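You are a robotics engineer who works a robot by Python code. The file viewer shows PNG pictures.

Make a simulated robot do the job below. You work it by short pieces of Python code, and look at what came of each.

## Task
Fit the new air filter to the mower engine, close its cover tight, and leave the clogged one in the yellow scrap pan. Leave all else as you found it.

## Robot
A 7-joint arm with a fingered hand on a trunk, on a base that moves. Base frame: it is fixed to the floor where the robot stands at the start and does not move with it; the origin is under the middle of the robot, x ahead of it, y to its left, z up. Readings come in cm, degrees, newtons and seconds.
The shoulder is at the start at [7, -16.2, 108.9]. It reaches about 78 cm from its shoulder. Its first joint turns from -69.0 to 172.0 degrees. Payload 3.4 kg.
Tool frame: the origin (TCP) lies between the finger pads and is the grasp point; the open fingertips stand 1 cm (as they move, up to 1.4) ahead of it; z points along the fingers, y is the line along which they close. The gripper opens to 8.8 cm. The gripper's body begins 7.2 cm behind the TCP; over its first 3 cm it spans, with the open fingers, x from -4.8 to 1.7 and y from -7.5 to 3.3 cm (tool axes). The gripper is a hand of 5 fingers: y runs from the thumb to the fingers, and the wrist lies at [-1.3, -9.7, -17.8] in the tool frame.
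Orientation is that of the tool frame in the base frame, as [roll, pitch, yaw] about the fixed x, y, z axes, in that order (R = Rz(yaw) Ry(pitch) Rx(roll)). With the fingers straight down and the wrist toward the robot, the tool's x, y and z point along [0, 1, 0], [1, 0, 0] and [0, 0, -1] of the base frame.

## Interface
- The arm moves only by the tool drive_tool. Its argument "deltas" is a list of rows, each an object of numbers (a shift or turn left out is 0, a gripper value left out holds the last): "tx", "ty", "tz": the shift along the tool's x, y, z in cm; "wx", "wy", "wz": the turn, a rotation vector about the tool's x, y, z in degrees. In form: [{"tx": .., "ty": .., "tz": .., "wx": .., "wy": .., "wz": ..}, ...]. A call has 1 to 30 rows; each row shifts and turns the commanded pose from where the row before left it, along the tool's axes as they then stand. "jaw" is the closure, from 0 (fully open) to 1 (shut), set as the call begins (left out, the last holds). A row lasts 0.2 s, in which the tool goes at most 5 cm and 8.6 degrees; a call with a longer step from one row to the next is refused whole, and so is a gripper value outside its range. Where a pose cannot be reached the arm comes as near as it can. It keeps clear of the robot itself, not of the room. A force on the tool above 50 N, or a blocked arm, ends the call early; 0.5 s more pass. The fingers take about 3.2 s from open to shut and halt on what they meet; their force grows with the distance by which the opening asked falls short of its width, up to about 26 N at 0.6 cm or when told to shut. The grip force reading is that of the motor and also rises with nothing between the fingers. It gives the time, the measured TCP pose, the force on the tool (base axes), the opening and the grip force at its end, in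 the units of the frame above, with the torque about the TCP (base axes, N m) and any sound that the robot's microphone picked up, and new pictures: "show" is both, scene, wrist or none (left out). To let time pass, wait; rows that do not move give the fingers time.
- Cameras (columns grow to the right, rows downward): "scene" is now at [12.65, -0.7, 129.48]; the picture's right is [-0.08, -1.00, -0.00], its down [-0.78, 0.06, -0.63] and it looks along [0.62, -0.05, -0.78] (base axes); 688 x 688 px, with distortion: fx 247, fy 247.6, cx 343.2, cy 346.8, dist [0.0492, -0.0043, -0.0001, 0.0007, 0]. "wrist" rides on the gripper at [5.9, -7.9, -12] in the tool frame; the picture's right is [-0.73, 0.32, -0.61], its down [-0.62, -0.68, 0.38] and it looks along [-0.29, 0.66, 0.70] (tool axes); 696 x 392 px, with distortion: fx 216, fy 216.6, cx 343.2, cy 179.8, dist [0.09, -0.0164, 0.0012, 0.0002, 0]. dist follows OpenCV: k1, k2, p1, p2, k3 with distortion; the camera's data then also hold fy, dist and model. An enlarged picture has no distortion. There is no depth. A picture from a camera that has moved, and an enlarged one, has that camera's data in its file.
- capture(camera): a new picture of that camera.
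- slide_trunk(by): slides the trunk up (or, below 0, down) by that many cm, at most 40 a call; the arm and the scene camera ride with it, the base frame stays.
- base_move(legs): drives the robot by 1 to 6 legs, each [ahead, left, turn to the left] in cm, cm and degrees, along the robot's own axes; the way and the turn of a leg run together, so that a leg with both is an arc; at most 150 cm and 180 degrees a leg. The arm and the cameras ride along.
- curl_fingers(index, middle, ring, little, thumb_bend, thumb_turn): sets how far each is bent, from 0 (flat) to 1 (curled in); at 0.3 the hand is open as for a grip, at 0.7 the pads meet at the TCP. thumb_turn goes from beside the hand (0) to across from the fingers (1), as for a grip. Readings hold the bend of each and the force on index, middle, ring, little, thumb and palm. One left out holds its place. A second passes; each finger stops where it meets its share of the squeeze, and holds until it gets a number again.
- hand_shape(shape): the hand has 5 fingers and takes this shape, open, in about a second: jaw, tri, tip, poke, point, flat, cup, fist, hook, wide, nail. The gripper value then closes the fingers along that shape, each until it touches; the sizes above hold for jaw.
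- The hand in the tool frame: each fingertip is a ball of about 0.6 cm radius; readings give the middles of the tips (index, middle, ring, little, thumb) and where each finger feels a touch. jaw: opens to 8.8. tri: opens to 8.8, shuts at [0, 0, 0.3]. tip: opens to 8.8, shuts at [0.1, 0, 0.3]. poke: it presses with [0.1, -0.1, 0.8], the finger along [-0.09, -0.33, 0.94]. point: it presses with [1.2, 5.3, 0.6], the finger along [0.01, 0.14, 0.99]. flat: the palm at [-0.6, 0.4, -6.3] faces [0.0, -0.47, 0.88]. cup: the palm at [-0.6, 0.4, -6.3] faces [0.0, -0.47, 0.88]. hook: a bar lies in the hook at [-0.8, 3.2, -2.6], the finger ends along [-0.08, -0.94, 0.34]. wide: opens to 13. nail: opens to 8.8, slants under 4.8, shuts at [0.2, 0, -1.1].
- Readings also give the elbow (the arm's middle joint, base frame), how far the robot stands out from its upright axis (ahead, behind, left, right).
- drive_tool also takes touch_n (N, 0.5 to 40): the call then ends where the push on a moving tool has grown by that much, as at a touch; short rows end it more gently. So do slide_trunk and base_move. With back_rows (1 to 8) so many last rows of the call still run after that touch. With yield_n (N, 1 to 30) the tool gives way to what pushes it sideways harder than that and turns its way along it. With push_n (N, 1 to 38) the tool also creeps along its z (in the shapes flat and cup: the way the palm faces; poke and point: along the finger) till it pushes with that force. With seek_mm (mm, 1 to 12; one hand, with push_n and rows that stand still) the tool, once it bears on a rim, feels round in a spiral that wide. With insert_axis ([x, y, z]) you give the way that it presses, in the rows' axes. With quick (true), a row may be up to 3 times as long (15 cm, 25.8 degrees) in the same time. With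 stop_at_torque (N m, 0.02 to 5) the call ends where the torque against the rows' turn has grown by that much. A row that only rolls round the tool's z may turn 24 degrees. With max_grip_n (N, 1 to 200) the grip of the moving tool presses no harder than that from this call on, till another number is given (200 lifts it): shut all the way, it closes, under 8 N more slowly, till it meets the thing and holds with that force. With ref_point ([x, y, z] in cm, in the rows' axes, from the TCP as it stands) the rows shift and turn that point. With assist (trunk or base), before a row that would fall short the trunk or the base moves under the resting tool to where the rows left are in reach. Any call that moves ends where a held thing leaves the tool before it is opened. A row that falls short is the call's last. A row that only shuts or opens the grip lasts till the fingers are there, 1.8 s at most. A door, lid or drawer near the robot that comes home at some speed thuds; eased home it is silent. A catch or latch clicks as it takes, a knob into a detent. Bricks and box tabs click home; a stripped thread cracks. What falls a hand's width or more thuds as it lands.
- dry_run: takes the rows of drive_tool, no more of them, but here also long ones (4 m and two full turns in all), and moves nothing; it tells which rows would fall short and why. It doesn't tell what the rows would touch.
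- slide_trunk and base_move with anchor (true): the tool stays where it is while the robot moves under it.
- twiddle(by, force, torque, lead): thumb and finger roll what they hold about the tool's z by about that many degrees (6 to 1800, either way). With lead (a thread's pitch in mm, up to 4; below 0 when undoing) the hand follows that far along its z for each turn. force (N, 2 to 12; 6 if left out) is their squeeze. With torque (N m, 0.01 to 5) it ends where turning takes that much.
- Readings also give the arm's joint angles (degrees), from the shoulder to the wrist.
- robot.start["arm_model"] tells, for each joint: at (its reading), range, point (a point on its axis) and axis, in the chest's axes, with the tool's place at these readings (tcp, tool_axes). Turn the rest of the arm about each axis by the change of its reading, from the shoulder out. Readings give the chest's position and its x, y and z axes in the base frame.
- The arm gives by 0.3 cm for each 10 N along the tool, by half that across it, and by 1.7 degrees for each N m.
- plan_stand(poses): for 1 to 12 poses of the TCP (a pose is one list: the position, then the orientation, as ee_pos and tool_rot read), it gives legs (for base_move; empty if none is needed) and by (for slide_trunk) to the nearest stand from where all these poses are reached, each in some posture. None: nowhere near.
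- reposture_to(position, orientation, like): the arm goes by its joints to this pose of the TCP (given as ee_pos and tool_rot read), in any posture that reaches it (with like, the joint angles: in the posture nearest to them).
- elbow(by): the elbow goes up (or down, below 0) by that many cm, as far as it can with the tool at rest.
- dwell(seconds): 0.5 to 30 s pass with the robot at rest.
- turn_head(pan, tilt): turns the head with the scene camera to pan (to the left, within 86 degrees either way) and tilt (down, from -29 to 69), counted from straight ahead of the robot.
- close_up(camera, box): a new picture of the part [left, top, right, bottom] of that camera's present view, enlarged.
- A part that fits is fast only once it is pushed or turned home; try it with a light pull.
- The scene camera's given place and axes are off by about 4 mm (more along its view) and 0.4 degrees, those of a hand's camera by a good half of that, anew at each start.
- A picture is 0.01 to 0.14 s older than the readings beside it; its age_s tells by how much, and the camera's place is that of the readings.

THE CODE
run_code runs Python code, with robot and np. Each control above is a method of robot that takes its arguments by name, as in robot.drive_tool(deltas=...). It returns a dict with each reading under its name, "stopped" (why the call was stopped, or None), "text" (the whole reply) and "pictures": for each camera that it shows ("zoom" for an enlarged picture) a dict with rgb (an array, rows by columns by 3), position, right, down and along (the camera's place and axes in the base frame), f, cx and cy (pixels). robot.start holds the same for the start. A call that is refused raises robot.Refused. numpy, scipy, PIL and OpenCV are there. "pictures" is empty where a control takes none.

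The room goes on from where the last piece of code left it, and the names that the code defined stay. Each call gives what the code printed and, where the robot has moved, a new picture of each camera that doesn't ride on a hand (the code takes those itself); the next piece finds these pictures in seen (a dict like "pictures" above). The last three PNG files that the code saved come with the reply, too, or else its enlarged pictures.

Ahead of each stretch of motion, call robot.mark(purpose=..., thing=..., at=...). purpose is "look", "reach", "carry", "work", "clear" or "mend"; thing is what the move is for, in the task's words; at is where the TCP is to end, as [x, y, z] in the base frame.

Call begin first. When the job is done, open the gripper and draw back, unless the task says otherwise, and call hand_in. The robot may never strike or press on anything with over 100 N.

Request:
begin()

```text
The code runs in /workdir/runs/start0.
time: 0.0
ee_pos: [31.07, 12.38, 119.28]
tool_rot: [180.0, 0.0, 90.1]
wrist_force: [0.1, 0.4, -0.2]
ft_torque: [-0.01, 0.01, 0.01]
grip_width: 8.75
gripper_force: 0.1
shape: jaw
bend: [0.3, 0.3, 0.3, 0.3, 0.3, 0.97]
finger forces: [0.0, 0.0, 0.0, 0.1, 0.0, 0.0]
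fingertips: [[0.47, 4.9, 0.12], [-0.88, 5.02, 0.25], [-2.33, 4.98, 0.01], [-3.57, 4.8, -1.63], [-0.02, -5.09, 0.13]]
joint angles: [159.8, 2.9, -97.4, 98.4, 122.1, -80.8, 90.6]
elbow: [17.66, -14.96, 137.63]
trunk travel left (down, up): [-57.6, 36.4]
robot x, y, heading: [0.12, -0.28, 0.4]
stands out: [37.4, 26.1, 26.1, 26.1]
chest position: [-0.12, -0.08, 108.86]
chest axes: [[1.0, 0.0, -0.0001], [0.0, 1.0, 0.0006], [0.0001, -0.0006, 1.0]]
head pan, tilt: [-4.7, 51.3]
at 0 s; pictures: scene
```

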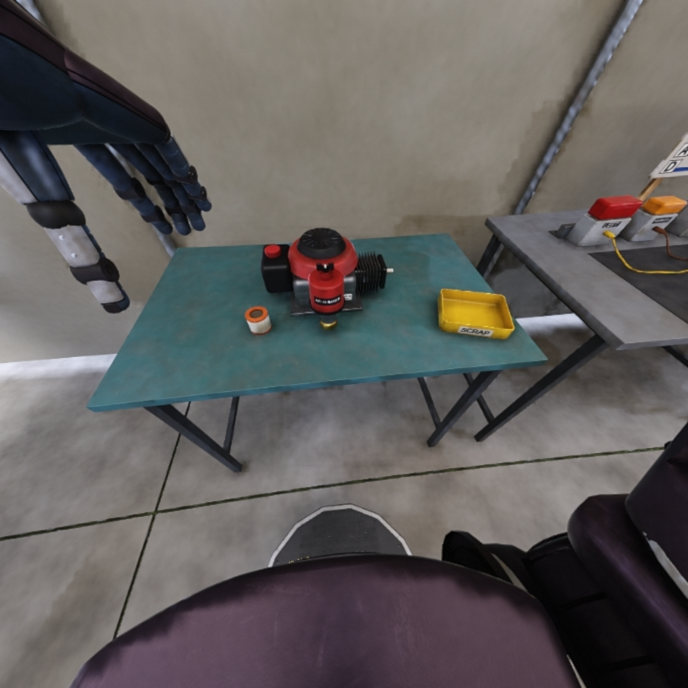

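```python
from PIL import Image
def save(p,name):
    Image.fromarray(p['rgb']).save(name)
print(robot.start.keys())
print(robot.start['arm_model'])
r=robot.close_up(camera='scene',box=[230,210,410,360]); z=r['pictures']['zoom']; save(z,'a.png')
print(r['text'])
print({k:v for k,v in z.items() if k!='rgb'}, z['rgb'].shape)
r=robot.close_up(camera='scene',box=[285,250,370,335]); z2=r['pictures']['zoom']; save(z2,'b.png')
r=robot.capture(camera='wrist'); w=r['pictures']['wrist']; save(w,'c.png')
print({k:v for k,v in w.items() if k!='rgb'})
```

```text
dict_keys(['stopped', 'text', 'time', 'ee_pos', 'tool_rot', 'wrist_force', 'ft_torque', 'grip_width', 'gripper_force', 'shape', 'bend', 'finger forces', 'fingertips', 'joint angles', 'elbow', 'trunk travel left (down, up)', 'robot x, y, heading', 'stands out', 'chest position', 'chest axes', 'head pan, tilt', 'pictures', 'arm_model'])
{'at': [159.83, 2.94, -97.42, 98.36, 122.07, -80.79, 90.59], 'range': [[-66.0, 170.0], [-23.0, 147.0], [-147.0, 147.0], [2.0, 144.0], [-164.0, 164.0], [-81.0, 81.0], [-172.0, 172.0]], 'point': [[6.99, -9.45, 0.01], [6.99, -16.11, 0.01], [10.18, -16.58, 8.7], [18.02, -14.85, 28.98], [19.78, -6.33, 30.51], [21.32, 11.19, 28.14], [24.63, 11.2, 23.74]], 'axis': [[0.0, -1.0, 0.0006], [0.9387, -0.0002, -0.3446], [0.3442, -0.0507, 0.9375], [-0.9286, 0.1292, 0.3479], [0.0873, 0.9872, -0.1337], [0.7987, 0.0109, 0.6016], [0.6017, 0.0008, -0.7987]], 'slides': [False, False, False, False, False, False, False], 'tcp': [31.01, 12.47, 10.35], 'tool_axes': [[-0.001, 1.0, 0.0003], [1.0, 0.001, -0.0002], [-0.0002, 0.0003, -1.0]]}
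3.85 times; it has an f, cx and cy of its own
{'position': array([ 12.65,  -0.7 , 129.48]), 'right': array([-8.120e-02, -9.967e-01, -5.000e-04]), 'down': array([-0.7778,  0.0637, -0.6253]), 'along': array([ 0.6232, -0.0504, -0.7804]), 'f': 950.9, 'cx': 431.9, 'cy': 577.5, 'age_s': 0.082} (688, 688, 3)
{'position': array([ 23.11,  18.24, 131.19]), 'right': array([ 0.3242, -0.7272,  0.6051]), 'down': array([-0.6799, -0.6239, -0.3855]), 'along': array([ 0.6578, -0.2864, -0.6966]), 'f': 216.0, 'cx': 343.2, 'cy': 179.8, 'fy': 216.6, 'dist': array([ 0.09  , -0.0164,  0.0012,  0.0002,  0.    ]), 'model': 'radial', 'age_s': 0.095}
at 0 s; pictures: a.png, b.png, c.png
```

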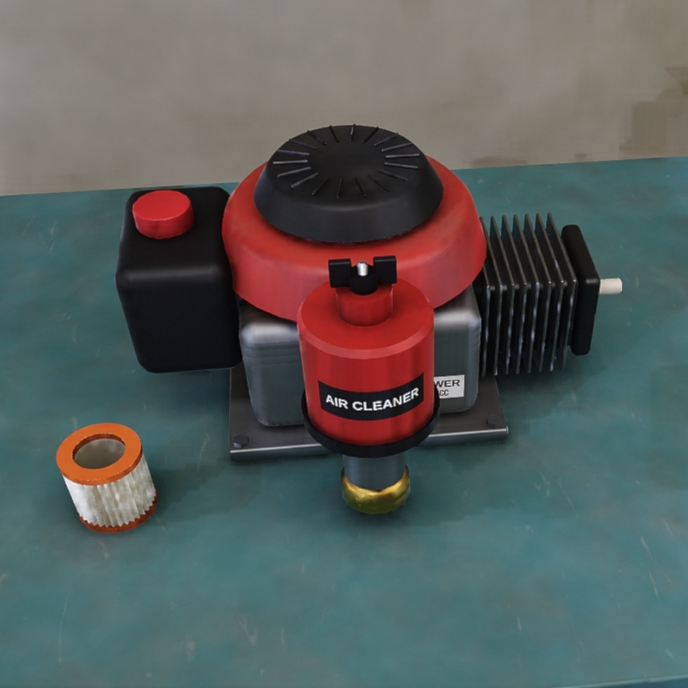

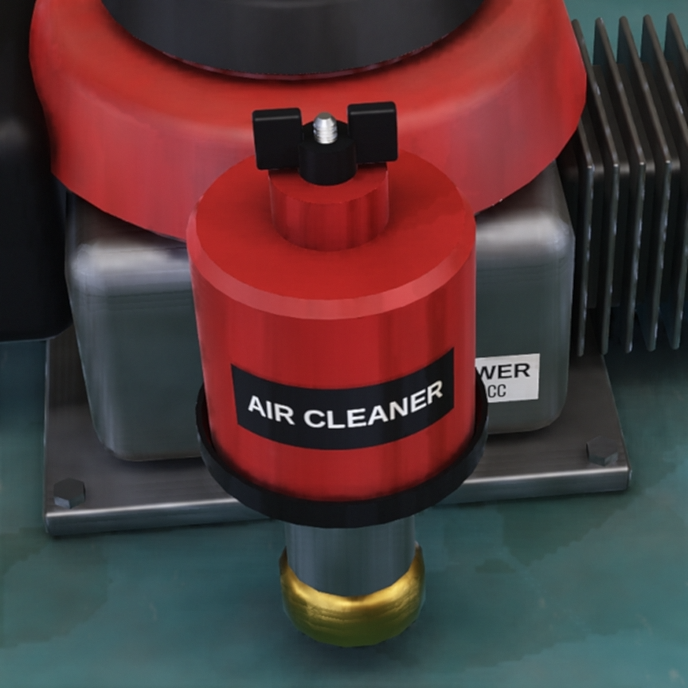

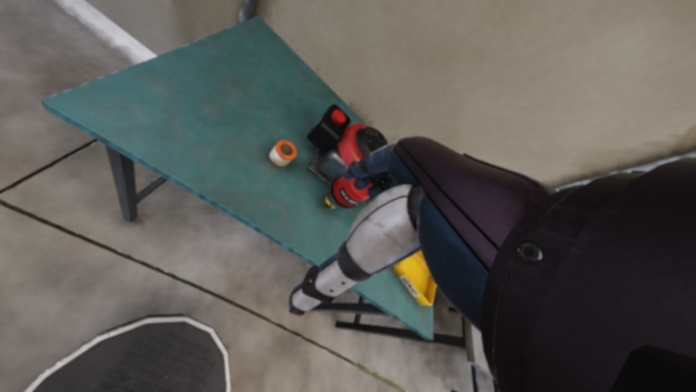

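```python
import cv2
def ray(p,u,v):
    if 'dist' in p and p.get('dist') is not None:
        K=np.array([[p['f'],0,p['cx']],[0,p.get('fy',p['f']),p['cy']],[0,0,1.]])
        x,y=cv2.undistortPointsIter(np.array([[[u,v]]],float),K,np.array(p['dist'],float),None,None,(3,100,1e-9))[0,0]
    else:
        x=(u-p['cx'])/p['f']; y=(v-p['cy'])/p['f']
    d=np.array(p['along'])+x*np.array(p['right'])+y*np.array(p['down'])
    return np.array(p['position'],float), d/np.linalg.norm(d)
def onz(p,u,v,z):
    o,d=ray(p,u,v); return o+d*(z-o[2])/d[2]
def tri(*rs):
    A=np.zeros((3,3));b=np.zeros(3)
    for o,d in rs:
        M=np.eye(3)-np.outer(d,d);A+=M;b+=M@o
    X=np.linalg.solve(A,b)
    return X,[round(float(np.linalg.norm(np.cross(X-o,d))),2) for o,d in rs]
def proj(p,X):
    X=np.atleast_2d(np.array(X,float))-np.array(p['position'])
    c=np.stack([X@np.array(p['right']),X@np.array(p['down']),X@np.array(p['along'])],1)
    if p.get('dist') is not None:
        K=np.array([[p['f'],0,p['cx']],[0,p.get('fy',p['f']),p['cy']],[0,0,1.]])
        return cv2.projectPoints(c,np.zeros(3),np.zeros(3),K,np.array(p['dist'],float))[0][:,0]
    return np.stack([p['cx']+p['f']*c[:,0]/c[:,2],p['cy']+p['f']*c[:,1]/c[:,2]],1)
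np.set_printoptions(precision=2,suppress=True)
zs0=z; zs1=z2
r=robot.close_up(camera='wrist',box=[255,95,405,225]); zw0=r['pictures']['zoom']; save(zw0,'a.png'); print(zw0['rgb'].shape)
r=robot.close_up(camera='scene',box=[420,265,560,385]); zp=r['pictures']['zoom']; save(zp,'b.png')
r=robot.close_up(camera='scene',box=[228,290,288,350]); zf=r['pictures']['zoom']; save(zf,'c.png')
s0=robot.start['pictures']['scene']; w0=w
print(tri(ray(s0,88,406),ray(w0,42,101)))
print(tri(ray(s0,176,248),ray(w0,258,16)))
print(tri(ray(s0,548,360),ray(w0,433,339)))
```

```text
(390, 696, 3)
(array([41.45, 51.06, 79.15]), [0.17, 0.17])
(array([101.86,  52.03,  81.06]), [0.49, 0.49])
(array([ 45.21, -53.82,  78.92]), [0.36, 0.36])
at 0 s; pictures: a.png, b.png, c.png
```

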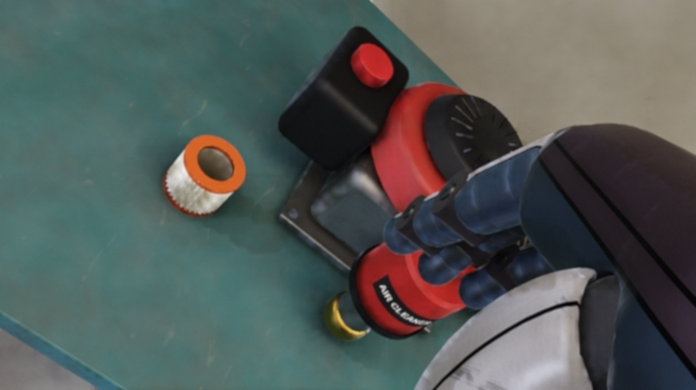

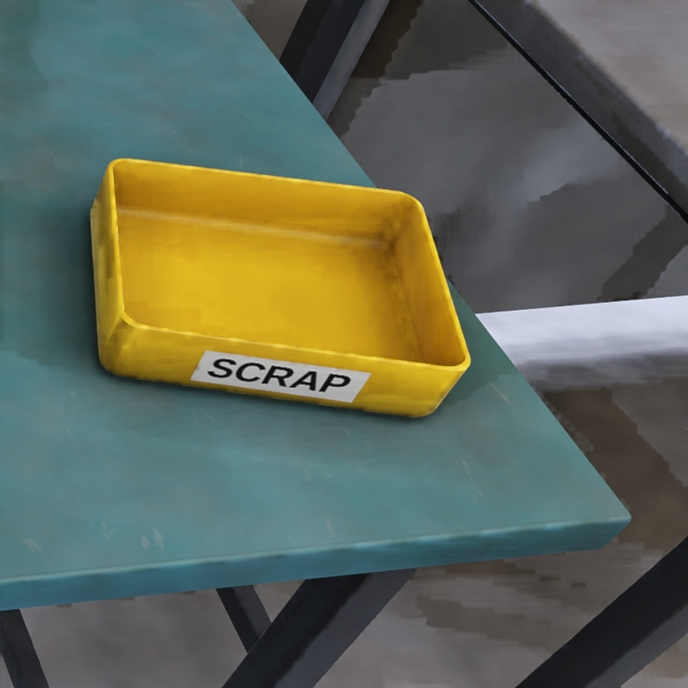

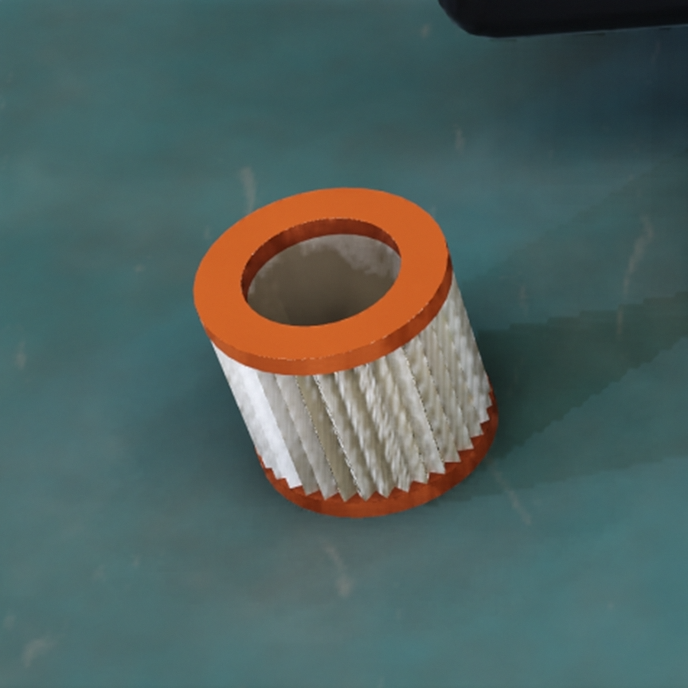

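```python
print('filter top',tri(ray(zf,321,272),ray(zw0,215,163.5)))
print('fuel cap',tri(ray(zs0,161,205),ray(zw0,375,63)))
print('bolt',tri(ray(zs1,69,488),ray(zw0,293,213)))
print('plate corner',tri(ray(zs1,47,514),ray(zw0,279,214)))
print('label TL',tri(ray(zs1,231,364),ray(zw0,387,275)))
print('label BL',tri(ray(zs1,236,421),ray(zw0,373,283)))
print('A',tri(ray(zs1,256,407),ray(zw0,383,286)))
for zt in (79,80):
  print(zt,[onz(s0,*q,zt) for q in [(88,406),(176,248),(548,360),(447,233)]])
  print('filter front bottom',onz(zf,380,516,zt))
  print('pan',[onz(zp,*q,zt) for q in [(103,372),(425,418)]],[onz(zp,*q,zt+4.5) for q in [(122,322),(470,366),(415,193),(108,157)]])
```

```text
filter top (array([61.12, 17.76, 85.04]), [0.26, 0.26])
fuel cap (array([74.42, 12.74, 94.96]), [0.23, 0.23])
bolt (array([65.46,  8.99, 81.53]), [0.31, 0.31])
plate corner (array([65.05,  9.9 , 80.64]), [0.23, 0.23])
label TL (array([56.15,  2.28, 94.08]), [0.18, 0.18])
label BL (array([56.17,  2.3 , 92.12]), [0.24, 0.24])
A (array([56.02,  1.68, 92.76]), [0.28, 0.28])
79 [array([41.39, 51.28, 79.  ]), array([104.68,  54.05,  79.  ]), array([ 44.79, -53.35,  79.  ]), array([107.92, -50.34,  79.  ])]
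filter front bottom [58.84 17.81 79.  ]
pan [array([ 56.44, -30.83,  79.  ]), array([ 51.92, -46.47,  79.  ])] [array([ 55.79, -30.21,  83.5 ]), array([ 51.46, -46.19,  83.5 ]), array([ 64.21, -49.69,  83.5 ]), array([ 68.67, -33.78,  83.5 ])]
80 [array([40.82, 50.25, 80.  ]), array([102.86,  52.97,  80.  ]), array([ 44.15, -52.3 ,  80.  ]), array([106.03, -49.36,  80.  ])]
filter front bottom [57.93 17.44 80.  ]
pan [array([ 55.58, -30.24,  80.  ]), array([ 51.14, -45.56,  80.  ])] [array([ 54.85, -29.56,  84.5 ]), array([ 50.62, -45.2 ,  84.5 ]), array([ 63.09, -48.62,  84.5 ]), array([ 67.45, -33.06,  84.5 ])]
at 0 s; pictures: none, as the robot has not moved
```

```python
from scipy.spatial.transform import Rotation as Rot
from scipy.optimize import least_squares
AM=robot.start['arm_model']
q_at=np.array(AM['at']);rng=np.array(AM['range']);PT=np.array(AM['point']);AX=np.array(AM['axis']);AX/=np.linalg.norm(AX,axis=1)[:,None]
def fk(q,full=False):
    R=np.eye(3);t=np.zeros(3);pts=[]
    for i in range(7):
        pts.append(R@PT[i]+t)
        Ri=Rot.from_rotvec(AX[i]*np.radians(q[i]-q_at[i])).as_matrix()
        t=R@(PT[i]-Ri@PT[i])+t;R=R@Ri
    p=R@np.array(AM['tcp'])+t;Rt=R@np.array(AM['tool_axes']).T
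    return (p,Rt,np.array(pts)) if full else (p,Rt)
def RR(e): return Rot.from_euler('xyz',e,degrees=True).as_matrix()
def ik(p,R,q0,wreg=0.002):
    mid=rng.mean(1);hr=(rng[:,1]-rng[:,0])/2
    def f(q):
        a,B=fk(q)
        return np.r_[a-p,Rot.from_matrix(B@R.T).as_rotvec()*30,wreg*(q-q0),0.05*((q-mid)/hr)**3]
    s=least_squares(f,np.clip(q0,rng[:,0]+.1,rng[:,1]-.1),bounds=(rng[:,0],rng[:,1]))
    return s.x,np.linalg.norm(s.fun[:6])
def onx(p,u,v,x):
    o,d=ray(p,u,v); return o+d*(x-o[0])/d[0]
for x in (59,59.5,60):
    print(x,'stud top',onx(zs1,325,116,x),'wingL',onx(zs1,252,113,x),'wingR',onx(zs1,396,104,x),'cover L/R',onx(zs1,186,235,x),onx(zs1,476,225,x),'boss',onx(zs1,268,176,x),onx(zs1,388,172,x))
P=[[59.5,-0.4,103,180,0,y] for y in (45,90,135,180,225)]+[[61,17.8,83,180,0,135],[59,-39,84,180,0,90],[59.5,-0.4,115,180,0,135]]
print(robot.plan_stand(poses=P)['text'])
```

```text
59 stud top [59.   -0.64 99.53] wingL [59.    1.24 99.72] wingR [59.   -2.5  99.79] cover L/R [59.    3.36 96.07] [59.   -4.6  95.92] boss [59.    0.98 97.81] [59.   -2.23 97.75]
59.5 stud top [59.5  -0.64 99.21] wingL [59.5   1.26 99.4 ] wingR [59.5  -2.52 99.47] cover L/R [59.5   3.4  95.71] [59.5  -4.64 95.56] boss [59.5   1.   97.47] [59.5  -2.24 97.41]
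60 stud top [60.   -0.64 98.89] wingL [60.    1.29 99.08] wingR [60.   -2.54 99.15] cover L/R [60.    3.45 95.35] [60.   -4.68 95.2 ] boss [60.    1.02 97.12] [60.   -2.26 97.07]
legs: [[15.0, 7.5, 0.0]]
by: 10.0
at 0 s; pictures: scene
```

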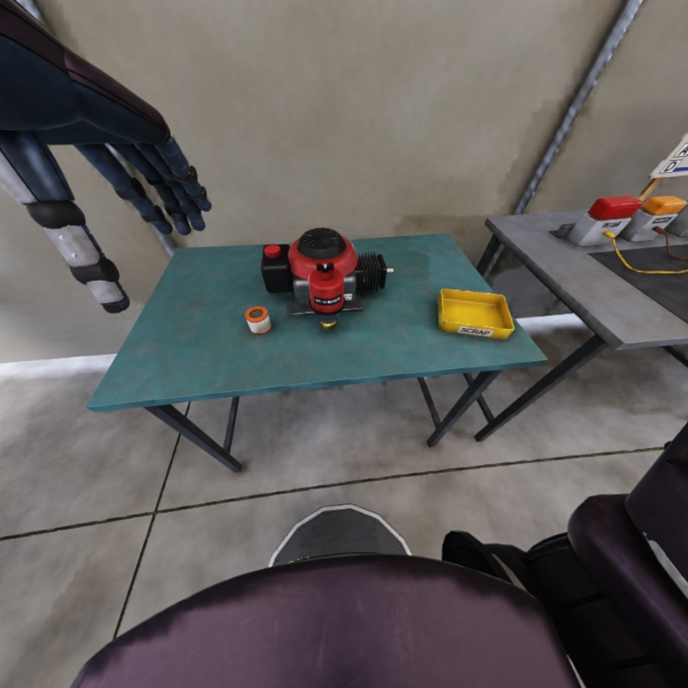

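```python
def margin(q): return np.minimum(q-rng[:,0],rng[:,1]-q)
rs=np.random.RandomState(0)
def best(p,R,chest,n=8):
    out=[]
    for k in range(n):
        q0=rng[:,0]+rs.rand(7)*(rng[:,1]-rng[:,0]) if k else q_at
        q,e=ik(np.array(p)-chest,R,q0,wreg=0.00005)
        if e<0.1: out.append((margin(q).min(),q))
    out.sort(key=lambda a:-a[0]); return out
for chest in ([15,7.5,119],[15,7.5,129],[12,10,122]):
    chest=np.array(chest,float);print('chest',chest)
    q=q_at.copy()
    p0=np.array(AM['tcp'])
    for s in np.linspace(0,1,10):
        q,e=ik(p0*(1-s)+s*(np.array([59.5,-.6,99])-chest),RR([180,0,90]),q)
    qn=q.copy()
    for ys in (range(90,300,30),range(90,-70,-30)):
        q=qn.copy()
        for y in ys:
            q,e=ik(np.array([59.5,-.6,99])-chest,RR([180,0,y]),q)
            print(' ',y,q.round(0),round(e,2),(fk(q,True)[2][3]+chest).round(0))
    for p,y in (([61,17.8,83],135),([61,17.8,83],180),([59,-39,84],90),([59,-39,84],135),([59.5,-.6,110],135),([59.5,-.6,110],180)):
        q,e=ik(np.array(p)-chest,RR([180,0,y]),qn); print(' ',p,y,q.round(0),round(e,2),(fk(q,True)[2][3]+chest).round(0))
```

```text
chest [ 15.    7.5 119. ]
  90 [ 121.   33. -132.  132.   52.  -62.  111.] 0.0 [ 46. -23. 131.]
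  120 [ 124.   40. -138.  129.   51.  -38.   78.] 0.0 [ 44. -27. 131.]
  150 [ 114.   49. -126.  120.   90.  -31.    9.] 0.0 [ 43. -30. 126.]
  180 [  99.   49. -107.  106.  119.  -50.  -45.] 0.0 [ 44. -30. 122.]
  210 [  94.   41. -101.   93.  129.  -71.  -78.] 0.0 [ 47. -27. 120.]
  240 [ 105.   28. -120.   82.  144.  -81. -112.] 0.0 [ 50. -21. 125.]
  270 [ 118.    9. -147.   81.  159.  -81. -149.] 0.97 [ 50. -12. 131.]
  90 [ 121.   33. -132.  132.   52.  -62.  111.] 0.0 [ 46. -23. 131.]
  60 [ 121.   21. -131.  127.   68.  -76.  137.] 0.0 [ 48. -18. 133.]
  30 [ 122.   11. -132.  116.   89.  -80.  154.] 0.0 [ 49. -12. 134.]
  0 [ 123.    4. -138.  102.  112.  -81.  166.] 0.0 [ 49.  -9. 134.]
  -30 [ 123.   -2. -147.   89.  136.  -81.  172.] 0.67 [ 49.  -6. 134.]
  -60 [ 118.    9. -147.   81.  147.  -81.  172.] 9.55 [ 50. -12. 131.]
  [61, 17.8, 83] 135 [  93.    5. -133.   97.   32.  -33.   91.] 0.0 [ 53.  -9. 119.]
  [61, 17.8, 83] 180 [  72.   15. -100.   81.   94.  -40.  -32.] 0.01 [ 51. -14. 109.]
  [59, -39, 84] 90 [ 102.   81. -141.   88.   84.  -14.   13.] 0.01 [ 29. -39. 118.]
  [59, -39, 84] 135 [ 61.  75. -89.  61. 140. -51. -85.] 0.01 [ 31. -38. 114.]
  [59.5, -0.6, 110] 135 [ 123.   51. -112.  122.   93.  -50.   28.] 0.0 [ 40. -31. 130.]
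  [59.5, -0.6, 110] 180 [ 98.  49. -84. 104. 119. -70. -36.] 0.0 [ 44. -30. 123.]
chest [ 15.    7.5 129. ]
  90 [ 104.   29. -137.  126.   33.  -64.  121.] 0.0 [ 50. -22. 134.]
  120 [ 108.   35. -143.  124.   24.  -38.   98.] 0.0 [ 48. -25. 135.]
  150 [ 111.   36. -147.  114.   44.   -9.   52.] 0.01 [ 47. -25. 136.]
  180 [  84.   47. -107.  101.  111.  -42.  -50.] 0.0 [ 45. -29. 126.]
  210 [  81.   39. -101.   88.  122.  -65.  -84.] 0.0 [ 47. -26. 125.]
  240 [  84.   29. -106.   77.  126.  -81. -110.] 0.0 [ 50. -21. 125.]
  270 [  99.   12. -136.   72.  143.  -81. -144.] 0.0 [ 53. -13. 132.]
  90 [ 104.   29. -137.  126.   33.  -64.  121.] 0.0 [ 50. -22. 134.]
  60 [ 102.   20. -132.  121.   52.  -79.  143.] 0.0 [ 51. -17. 133.]
  30 [ 104.   10. -134.  111.   75.  -81.  162.] 0.0 [ 52. -12. 135.]
  0 [ 109.   -0. -143.   97.  104.  -74.  172.] 0.0 [ 52.  -7. 137.]
  -30 [ 106.   -2. -147.   78.  128.  -80.  172.] 2.33 [ 52.  -6. 135.]
  -60 [ 100.    6. -147.   66.  142.  -81.  172.] 8.39 [ 53. -10. 132.]
  [61, 17.8, 83] 135 [  79.   -1. -140.   80.   18.  -27.  102.] 0.0 [ 52.  -6. 121.]
  [61, 17.8, 83] 180 [  78.   -2. -143.   62.   -0.   18.   85.] 0.0 [ 52.  -6. 121.]
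  [59, -39, 84] 90 [  65.   70. -120.   71.    8.    2.   92.] 0.0 [ 33. -37. 122.]
  [59, -39, 84] 135 [  64.   55. -135.   34.   16.   53.   62.] 0.01 [ 39. -33. 119.]
  [59.5, -0.6, 110] 135 [ 131.   37. -147.  125.   63.  -20.   57.] 0.0 [ 43. -26. 144.]
  [59.5, -0.6, 110] 180 [ 85.  50. -86. 107. 110. -61. -39.] 0.0 [ 44. -30. 127.]
chest [ 12.  10. 122.]
  90 [ 114.   37. -132.  125.   47.  -59.  105.] 0.0 [ 43. -23. 131.]
  120 [ 119.   42. -140.  121.   50.  -32.   72.] 0.0 [ 41. -25. 132.]
  150 [ 104.   51. -120.  111.   95.  -32.   -5.] 0.0 [ 40. -29. 126.]
  180 [  92.   48. -103.   97.  120.  -53.  -55.] 0.0 [ 42. -27. 122.]
  210 [  89.   40. -100.   82.  128.  -74.  -86.] 0.0 [ 45. -24. 121.]
  240 [ 105.   23. -133.   71.  152.  -81. -126.] 0.01 [ 48. -16. 128.]
  270 [ 112.   11. -147.   75.  154.  -81. -152.] 2.01 [ 48. -11. 131.]
  90 [ 114.   37. -132.  125.   47.  -59.  105.] 0.0 [ 43. -23. 131.]
  60 [ 113.   27. -130.  121.   61.  -76.  130.] 0.0 [ 46. -18. 132.]
  30 [ 115.   16. -133.  110.   81.  -81.  150.] 0.0 [ 47. -13. 133.]
  0 [ 116.    7. -139.   96.  106.  -81.  162.] 0.0 [ 48.  -8. 134.]
  -30 [ 116.    2. -147.   85.  128.  -81.  172.] 0.79 [ 48.  -6. 134.]
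  -60 [ 111.   11. -147.   74.  141.  -81.  172.] 8.23 [ 48. -10. 131.]
  [61, 17.8, 83] 135 [  88.    7. -134.   89.   32.  -26.   85.] 0.0 [ 50.  -8. 119.]
  [61, 17.8, 83] 180 [ 65.  15. -92.  69.  97. -45. -47.] 0.01 [ 47. -11. 109.]
  [59, -39, 84] 90 [  64.   75. -101.   70.  109.  -17.  -16.] 0.01 [ 28. -35. 117.]
  [59, -39, 84] 135 [ 51.  57. -62.  28. 126. -67. -94.] 0.01 [ 34. -31. 111.]
  [59.5, -0.6, 110] 135 [ 117.   53. -112.  116.   92.  -47.   19.] 0.0 [ 38. -29. 130.]
  [59.5, -0.6, 110] 180 [ 94.  49. -84.  96. 119. -71. -44.] 0.0 [ 41. -28. 124.]
at 0 s; pictures: none, as the robot has not moved
```

```python
robot.mark(purpose='reach',thing='wing nut of the air filter cover',at=[59.5,-0.6,99])
r=robot.base_move(legs=[[13,9,0]]); print(r['text']); s1=r['pictures']['scene']
def zoom_at(cam,p,X,half,name=None):
    u,v=proj(p,X)[0]
    H,W=p['rgb'].shape[:2]; hx=half*W/H
    u=min(max(u,hx),W-hx); v=min(max(v,half),H-half)
    z=robot.close_up(camera=cam,box=[int(round(u-hx)),int(round(v-half)),int(round(u+hx)),int(round(v+half))])['pictures']['zoom']
    if name: save(z,name)
    return z
z1=zoom_at('scene',s1,[59.5,-.6,94],57,'a.png')
z1f=zoom_at('scene',s1,[61,17.8,82],40)
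r=robot.slide_trunk(by=12); print(r['text'])
s2=robot.capture(camera='scene')['pictures']['scene']
z2=zoom_at('scene',s2,[59.5,-.6,94],50,'b.png')
z2f=zoom_at('scene',s2,[61,17.8,82],40)
w2=robot.capture(camera='wrist')['pictures']['wrist']; save(w2,'c.png')
```

```text
time: 1.8
ee_pos: [44.25, 21.36, 119.27]
tool_rot: [-179.9, 0.0, 90.0]
wrist_force: [-0.2, -0.9, 0.0]
ft_torque: [0.0, -0.03, -0.01]
grip_width: 8.75
gripper_force: 0.1
shape: jaw
bend: [0.3, 0.3, 0.3, 0.3, 0.3, 0.97]
finger forces: [0.0, 0.0, 0.0, 0.0, 0.1, 0.0]
fingertips: [[0.47, 4.9, 0.12], [-0.88, 5.02, 0.25], [-2.33, 4.98, 0.01], [-3.57, 4.8, -1.63], [-0.02, -5.09, 0.13]]
joint angles: [159.8, 2.9, -97.4, 98.3, 122.1, -80.8, 90.6]
elbow: [31.04, -6.07, 137.96]
trunk travel left (down, up): [-57.6, 36.4]
robot x, y, heading: [13.23, 8.95, -0.3]
stands out: [37.5, 26.1, 26.1, 26.1]
chest position: [13.23, 8.85, 108.96]
chest axes: [[1.0, -0.0014, -0.0006], [0.0014, 1.0, 0.0002], [0.0006, -0.0002, 1.0]]
head pan, tilt: [-4.7, 51.3]
time: 3.8
ee_pos: [44.12, 21.29, 131.27]
tool_rot: [180.0, 0.0, 90.0]
wrist_force: [0.3, -0.2, 1.0]
ft_torque: [-0.01, 0.03, 0.02]
grip_width: 8.75
gripper_force: 0.1
shape: jaw
bend: [0.3, 0.3, 0.3, 0.3, 0.3, 0.97]
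finger forces: [0.2, 0.0, 0.0, 0.0, 0.0, 0.1]
fingertips: [[0.47, 4.9, 0.12], [-0.88, 5.02, 0.25], [-2.33, 4.98, 0.01], [-3.57, 4.8, -1.63], [-0.02, -5.09, 0.13]]
joint angles: [159.9, 2.9, -97.5, 98.5, 122.1, -80.6, 90.7]
elbow: [31.18, -5.87, 149.94]
trunk travel left (down, up): [-69.6, 24.4]
robot x, y, heading: [13.24, 8.95, -0.3]
stands out: [37.4, 26.1, 26.1, 26.1]
chest position: [13.03, 8.9, 120.97]
chest axes: [[1.0, -0.0014, -0.0002], [0.0014, 1.0, 0.0005], [0.0002, -0.0005, 1.0]]
head pan, tilt: [-4.7, 51.3]
at 4 s; pictures: scene, a.png, b.png, c.png
```

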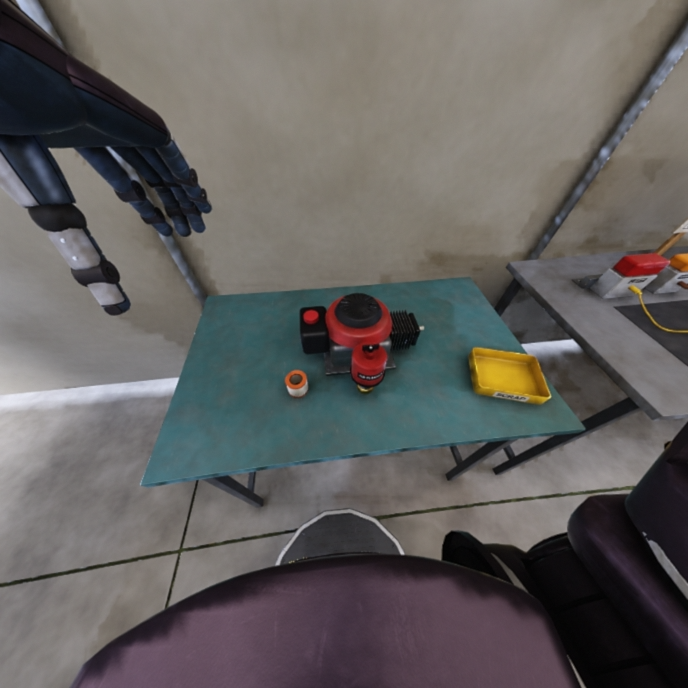

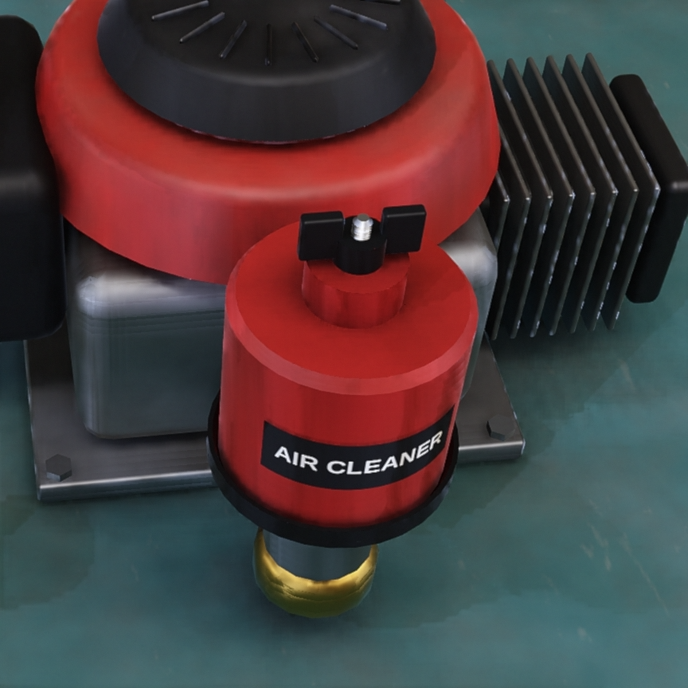

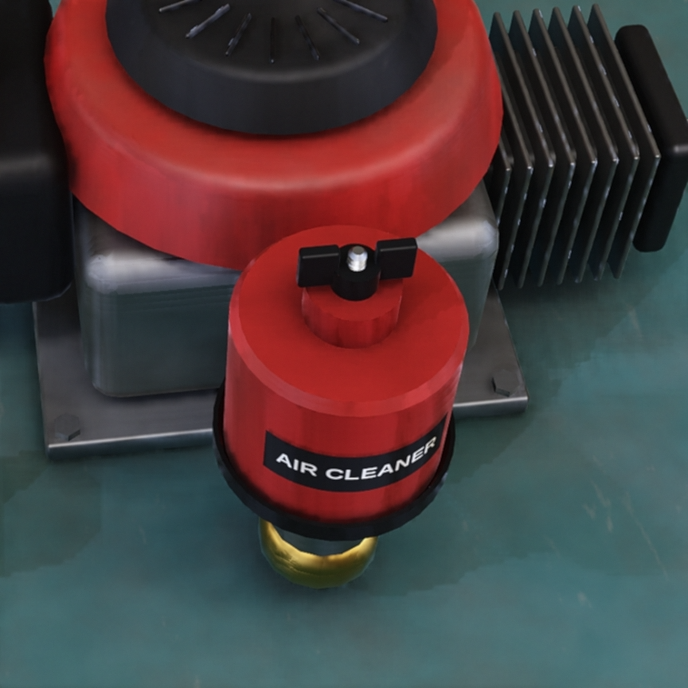

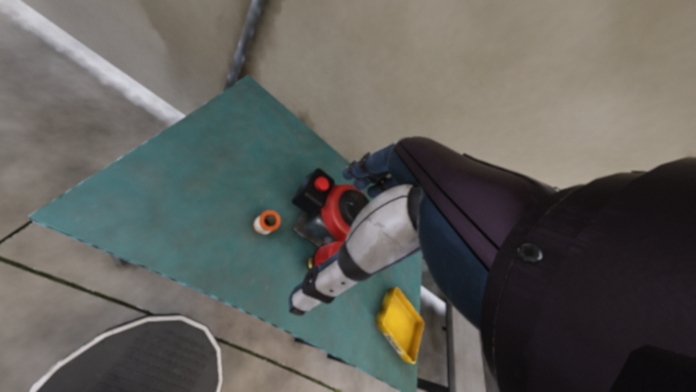

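```python
F={'stud':[(325,117),(363,219),(357,252)],
'wingL topfront':[(252,116),(302,219),(299,257)],
'wingR topfront':[(397,108),(426,212),(417,246)],
'wingL botfront':[(256,170),(299,260),(298,287)],
'wingR botfront':[(396,161),(420,251),(412,277)],
'labelTL':[(231,364),(264,420),(266,430)],
'labelTR':[(454,346),(453,404),(445,415)],
'boltL':[(69,488),(58,464),(66,425)],
'boltR':[(603,447),(501,424),(506,380)],
'plateL':[(47,514),(38,488),(47,447)],
'plateLbot':[(49,537),(40,503),(49,460)],
}
for k,v in F.items():
    print(k,tri(ray(zs1,*v[0]),ray(z1,*v[1]),ray(z2,*v[2])),'|',tri(ray(z1,*v[1]),ray(z2,*v[2])))
for p in (s0,s1,s2): print(p['position'],p['along'].round(4).tolist(),p['right'].round(4).tolist())
zn=zoom_at('scene',s2,[59.5,-.6,98],20,'a.png')
zw2=zoom_at('wrist',w2,[63,8,88],50,'b.png')
save(z2f,'c.png')
```

```text
stud (array([59.33, -0.62, 99.31]), [0.02, 0.04, 0.04]) | (array([59.02, -0.53, 99.64]), [0.01, 0.01])
wingL topfront (array([59.05,  1.28, 99.64]), [0.04, 0.08, 0.07]) | (array([ 58.49,   1.42, 100.26]), [0.02, 0.02])
wingR topfront (array([59.26, -2.51, 99.51]), [0.03, 0.04, 0.04]) | (array([58.96, -2.4 , 99.83]), [0.0, 0.0])
wingL botfront (array([59.05,  1.26, 98.03]), [0.05, 0.06, 0.02]) | (array([58.74,  1.32, 98.4 ]), [0.0, 0.0])
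wingR botfront (array([59.15, -2.48, 98.03]), [0.05, 0.06, 0.01]) | (array([58.86, -2.39, 98.38]), [0.0, 0.0])
labelTL (array([56.61,  2.38, 93.53]), [0.03, 0.06, 0.03]) | (array([56.22,  2.46, 94.07]), [0.0, 0.0])
labelTR (array([56.7 , -3.72, 93.62]), [0.08, 0.07, 0.1]) | (array([56.09, -3.45, 94.42]), [0.0, 0.0])
boltL (array([65.61,  9.2 , 81.03]), [0.04, 0.08, 0.07]) | (array([64.85,  9.2 , 82.08]), [0.02, 0.02])
boltR (array([66.51, -9.82, 80.75]), [0.03, 0.07, 0.04]) | (array([65.96, -9.57, 81.5 ]), [0.01, 0.01])
plateL (array([64.97, 10.07, 80.41]), [0.06, 0.04, 0.06]) | (array([64.55, 10.08, 80.97]), [0.0, 0.0])
plateLbot (array([64.92, 10.08, 79.41]), [0.04, 0.05, 0.02]) | (array([64.52, 10.05, 80.  ]), [0.0, 0.0])
[ 12.65  -0.7  129.48] [0.6232, -0.0504, -0.7804] [-0.0812, -0.9967, -0.0005]
[ 25.82   8.27 129.47] [0.6228, -0.0514, -0.7807] [-0.0825, -0.9966, -0.0002]
[ 25.77   8.23 141.5 ] [0.6231, -0.0513, -0.7804] [-0.0826, -0.9966, -0.0005]
at 4 s; pictures: a.png, b.png, c.png
```

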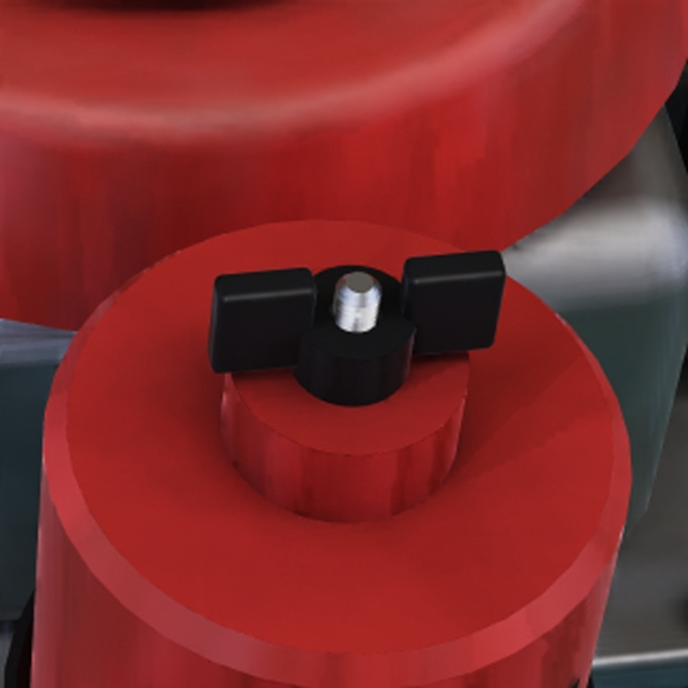

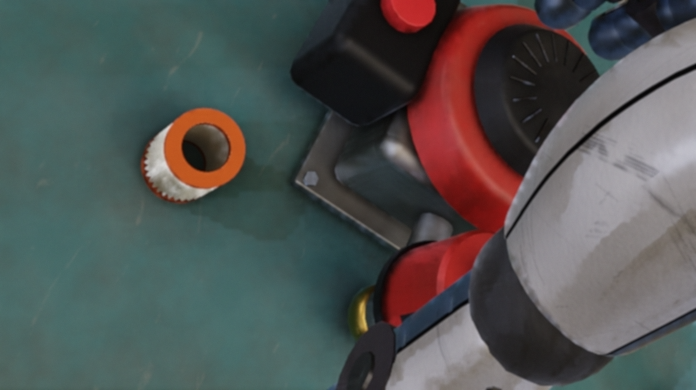

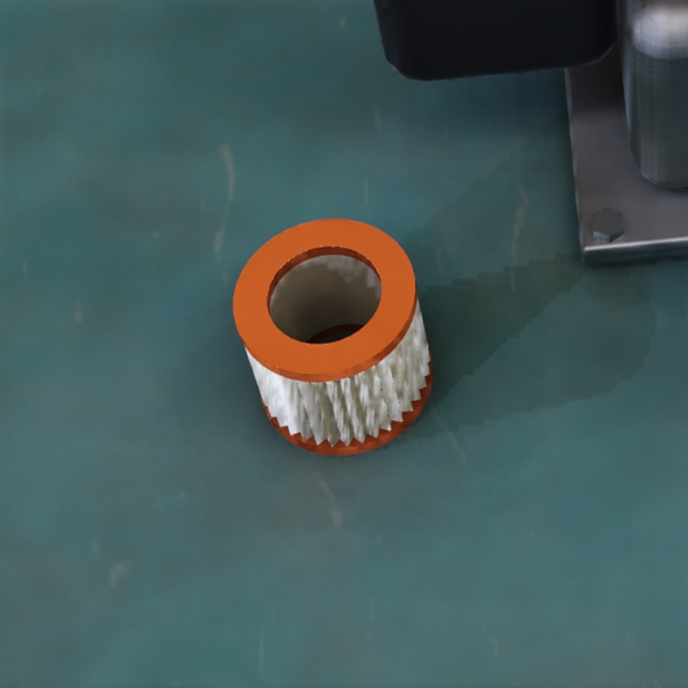

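```python
from scipy.spatial.transform import Slerp
last=r
LOG=[]
def pose(r=None):
    r=r or last
    return np.array(r['ee_pos'],float),RR(r['tool_rot'])
def D(yaw): return RR([180,0,yaw])
def rows_from(poses,start=None):
    p,R=start or pose(); rows=[]
    for p1,R1 in poses:
        t=R.T@(np.array(p1)-p); w=np.degrees(Rot.from_matrix(R.T@R1).as_rotvec())
        rows.append(dict(zip(['tx','ty','tz','wx','wy','wz'],[round(float(a),4) for a in np.r_[t,w]])))
        p,R=np.array(p1,float),R1
    return rows
def path(pts,R1=None,v=4.0,w=7.5,rad=4.0,start=None,rot_span=(0,1),nmin=2):
    p0,R0=start or pose()
    if R1 is None: R1=R0
    P=[p0]+[np.array(a,float) for a in pts]
    Q=[P[0]]
    for i in range(1,len(P)-1):
        a,b,c=P[i-1],P[i],P[i+1]
        la,lc=np.linalg.norm(a-b),np.linalg.norm(c-b)
        d=min(rad,la*.5,lc*.5)
        A=b+(a-b)/la*d;C=b+(c-b)/lc*d
        for s in np.linspace(0,1,12): Q.append((1-s)**2*A+2*s*(1-s)*b+s*s*C)
    Q.append(P[-1]);Q=np.array(Q)
    S=np.r_[0,np.cumsum(np.linalg.norm(np.diff(Q,axis=0),axis=1)+1e-9)];L=S[-1]
    rv=Rot.from_matrix(R0.T@R1).as_rotvec();ang=np.degrees(np.linalg.norm(rv))
    for n in range(nmin,80):
        k=np.arange(n); prof=np.minimum(1,np.minimum((k+.7)/2.5,(n-k-.3)/3)); s=np.cumsum(prof)/prof.sum()
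        m=prof.max()/prof.sum()
        if m*L<=v and m*ang/(rot_span[1]-rot_span[0])<=w: break
    out=[]
    for si in s:
        p=np.array([np.interp(si*L,S,Q[:,j]) for j in range(3)])
        u=np.clip((si-rot_span[0])/(rot_span[1]-rot_span[0]),0,1)
        out.append((p,R0@Rot.from_rotvec(rv*u).as_matrix()))
    return rows_from(out,(p0,R0))
def brief(r):
    print('t',r['time'],'pos',r['ee_pos'],'rot',r['tool_rot'],'F',r['wrist_force'],'T',r['ft_torque'],'w',r['grip_width'],'gf',r['gripper_force'],'ff',r['finger forces'],'stop',r['stopped'])
    known=('time','ee_pos','tool_rot','wrist_force','ft_torque','grip_width','gripper_force','shape','bend','finger forces','fingertips','joint angles','elbow','trunk travel','robot x','stands out','chest','head pan')
    for l in r['text'].split('\n'):
        if not l.startswith(known): print('   >',l)
def drive(rows,quiet=False,**kw):
    global last
    r=robot.drive_tool(deltas=rows,**kw); last=r; LOG.append(r)
    if not quiet: brief(r)
    return r
rows=path([[59.2,-.6,104]],D(92))
print(len(rows)); print(robot.dry_run(deltas=rows+[{'tz':5.5},{'wz':-46},{'wz':-46},{'wz':-46},{'wz':90},{'wz':45},{'wz':45},{'wz':-90},{'wz':-90},{'wz':-20},{'wz':-22}])['text'])
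```

```text
12
would fall short: row 23 (row 23: joint 3, 6 at its end (1 is at the shoulder); short by 0.2 cm and 15.0 degrees; the last pose is in reach with the trunk moved by 10.0 cm; with assist the robot looks for a place from which the rows are in reach)
fingertips at the last pose, as now bent (base frame): [[54.3, -1.2, 98.3], [54.2, 0.2, 98.2], [54.1, 1.6, 98.5], [54.3, 2.9, 100.1], [64.2, -0.3, 98.4]]
at 4 s; pictures: scene
```

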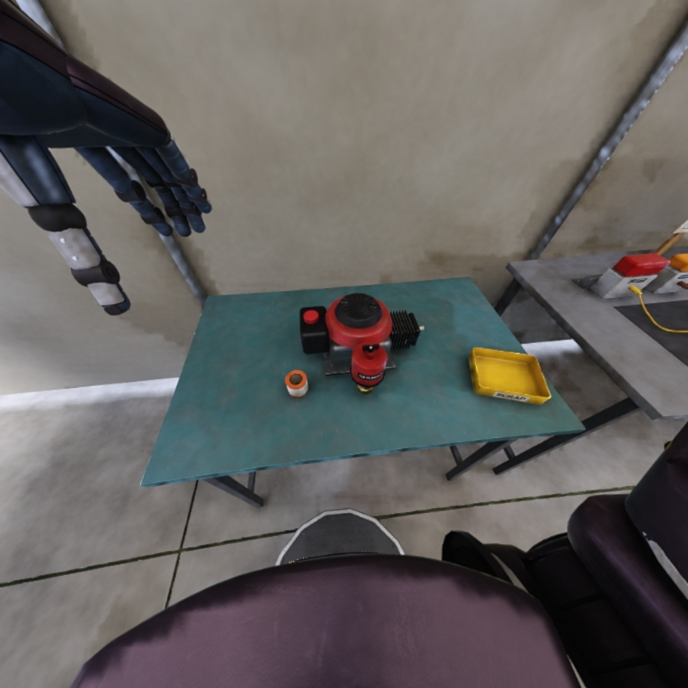

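```python
robot.mark(purpose='reach',thing='wing nut of the air filter cover',at=[59.2,-0.6,98.6])
last=robot.hand_shape(shape='tri'); print(last['fingertips'],last['bend'])
r=drive(path([[58.2,.6,109],[59.2,-.6,103]],D(92)),jaw=0.5)
print(r['text'])
w3=robot.capture(camera='wrist')['pictures']['wrist']; save(w3,'a.png'); r3=r
s3=robot.capture(camera='scene')['pictures']['scene']
zw3=zoom_at('wrist',w3,[59.2,-.6,99],60,'b.png')
z3=zoom_at('scene',s3,[59.2,-.6,101],45,'c.png')
```

```text
[[0.76, 4.91, 0.22], [-0.68, 5.01, 0.3], [-2.05, -0.62, -4.14], [-3.1, -0.7, -4.73], [-0.02, -5.09, 0.13]] [0.31, 0.3, 0.92, 0.92, 0.3, 0.97]
t 8.2 pos [59.34, -0.64, 103.03] rot [-179.8, 0.0, 92.2] F [-0.7, -0.5, 0.0] T [-0.01, -0.01, 0.0] w 4.35 gf 0.0 ff [0.1, 0.0, 0.0, 0.0, 0.1, 0.0] stop None
   > joints allow a turn about the tool's z of: [110.0, -40.0]
time: 8.2
ee_pos: [59.34, -0.64, 103.03]
tool_rot: [-179.8, 0.0, 92.2]
wrist_force: [-0.7, -0.5, 0.0]
ft_torque: [-0.01, -0.01, 0.0]
grip_width: 4.35
gripper_force: 0.0
shape: tri
bend: [0.5, 0.51, 0.95, 0.96, 0.5, 1.0]
finger forces: [0.1, 0.0, 0.0, 0.0, 0.1, 0.0]
fingertips: [[0.73, 2.81, 0.27], [-0.67, 2.82, 0.31], [-2.15, -0.62, -4.6], [-3.14, -0.68, -5.2], [-0.09, -2.99, 0.17]]
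joint angles: [120.0, 38.7, -126.5, 128.9, 57.3, -62.1, 98.1]
elbow: [43.1, -24.99, 132.47]
joints allow a turn about the tool's z of: [110.0, -40.0]
trunk travel left (down, up): [-69.6, 24.4]
robot x, y, heading: [13.23, 8.95, -0.3]
stands out: [52.0, 26.1, 26.1, 41.2]
chest position: [13.18, 8.87, 121.05]
chest axes: [[1.0, -0.0014, -0.0007], [0.0014, 1.0, 0.0016], [0.0007, -0.0016, 1.0]]
head pan, tilt: [-4.7, 51.3]
at 8 s; pictures: scene, a.png, b.png, c.png
```

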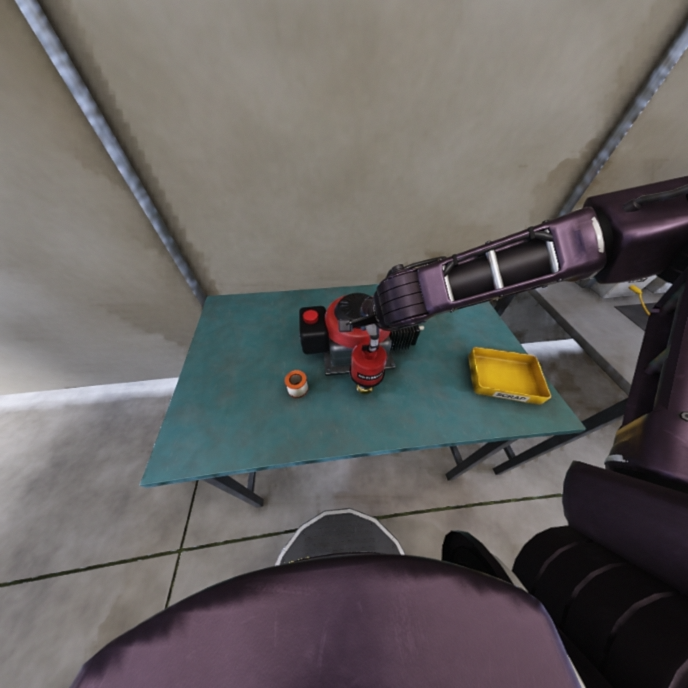

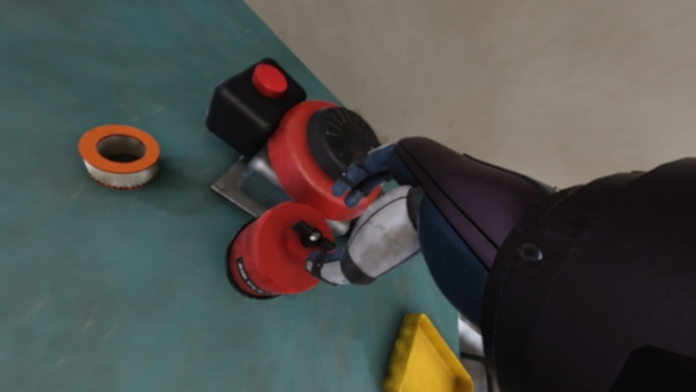

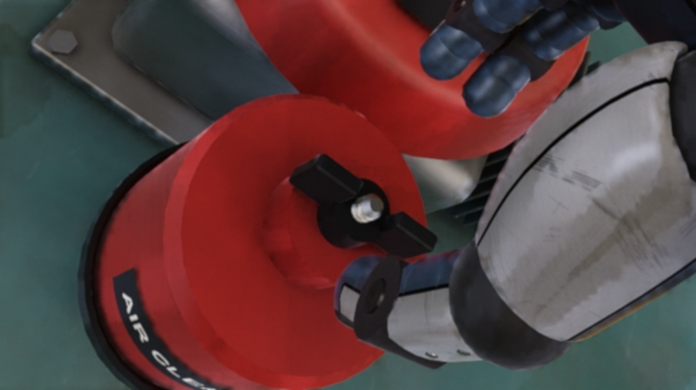

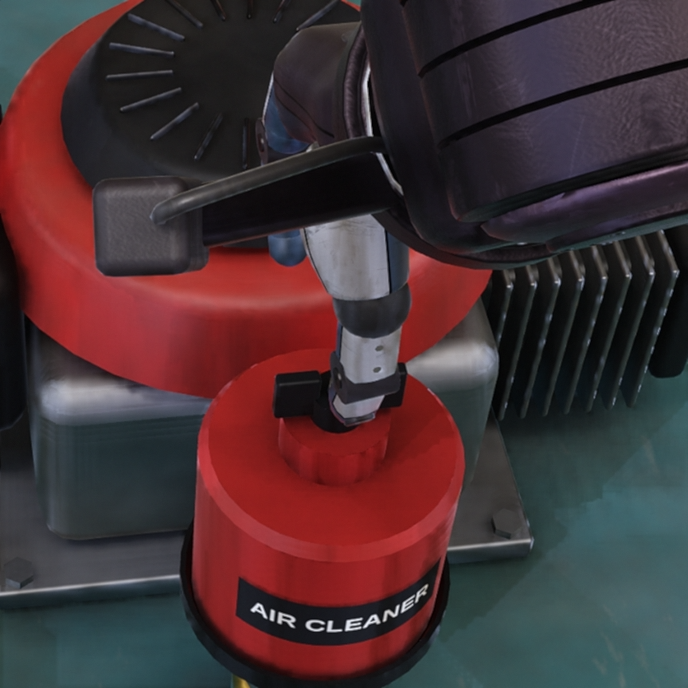

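```python
def tips_w(r):
    p,R=pose(r); return np.array(r['fingertips'])@R.T+p
def draw(p,items,name,scale=1):
    im=np.ascontiguousarray(p['rgb'].copy())
    if scale!=1: im=cv2.resize(im,None,fx=scale,fy=scale,interpolation=cv2.INTER_CUBIC)
    for it in items:
        if it[0]=='ball':
            u=(proj(p,it[1])[0]+.5)*scale-.5; d=(np.array(it[1])-p['position'])@p['along']
            cv2.circle(im,tuple(int(a*16) for a in u),int(16*scale*p['f']*it[2]/d),(0,255,0),1,cv2.LINE_AA,4)
        elif it[0]=='line':
            u=(proj(p,it[1])+.5)*scale-.5
            cv2.polylines(im,[(u*16).astype(np.int32)],False,it[2] if len(it)>2 else (0,255,255),1,cv2.LINE_AA,4)
    Image.fromarray(im).save(name)
def circ(c,rad,R=np.eye(3),n=72):
    a=np.linspace(0,2*np.pi,n+1); return np.array(c)+rad*np.c_[np.cos(a),np.sin(a),0*a]@R.T
print(tri(ray(zw3,372,207),ray(z2,357,252),ray(z1,363,219),ray(zs1,325,117)))
for zz in (99,99.4,99.8): print(onz(zw3,372,207,zz))
zw3b=zoom_at('wrist',w3,[59.2,-.6,99],33,'a.png')
draw(zw3,[('ball',t,.6) for t in tips_w(r3)],'b.png',1.5)
draw(z3,[('ball',t,.6) for t in tips_w(r3)]+[('ball',w3['position'],.3)],'c.png')
```

```text
(array([59.03, -0.7 , 99.65]), [0.42, 0.17, 0.15, 0.15])
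[59.52 -1.39 99.  ]
[59.31 -1.24 99.4 ]
[59.1  -1.08 99.8 ]
at 8 s; pictures: a.png, b.png, c.png
```

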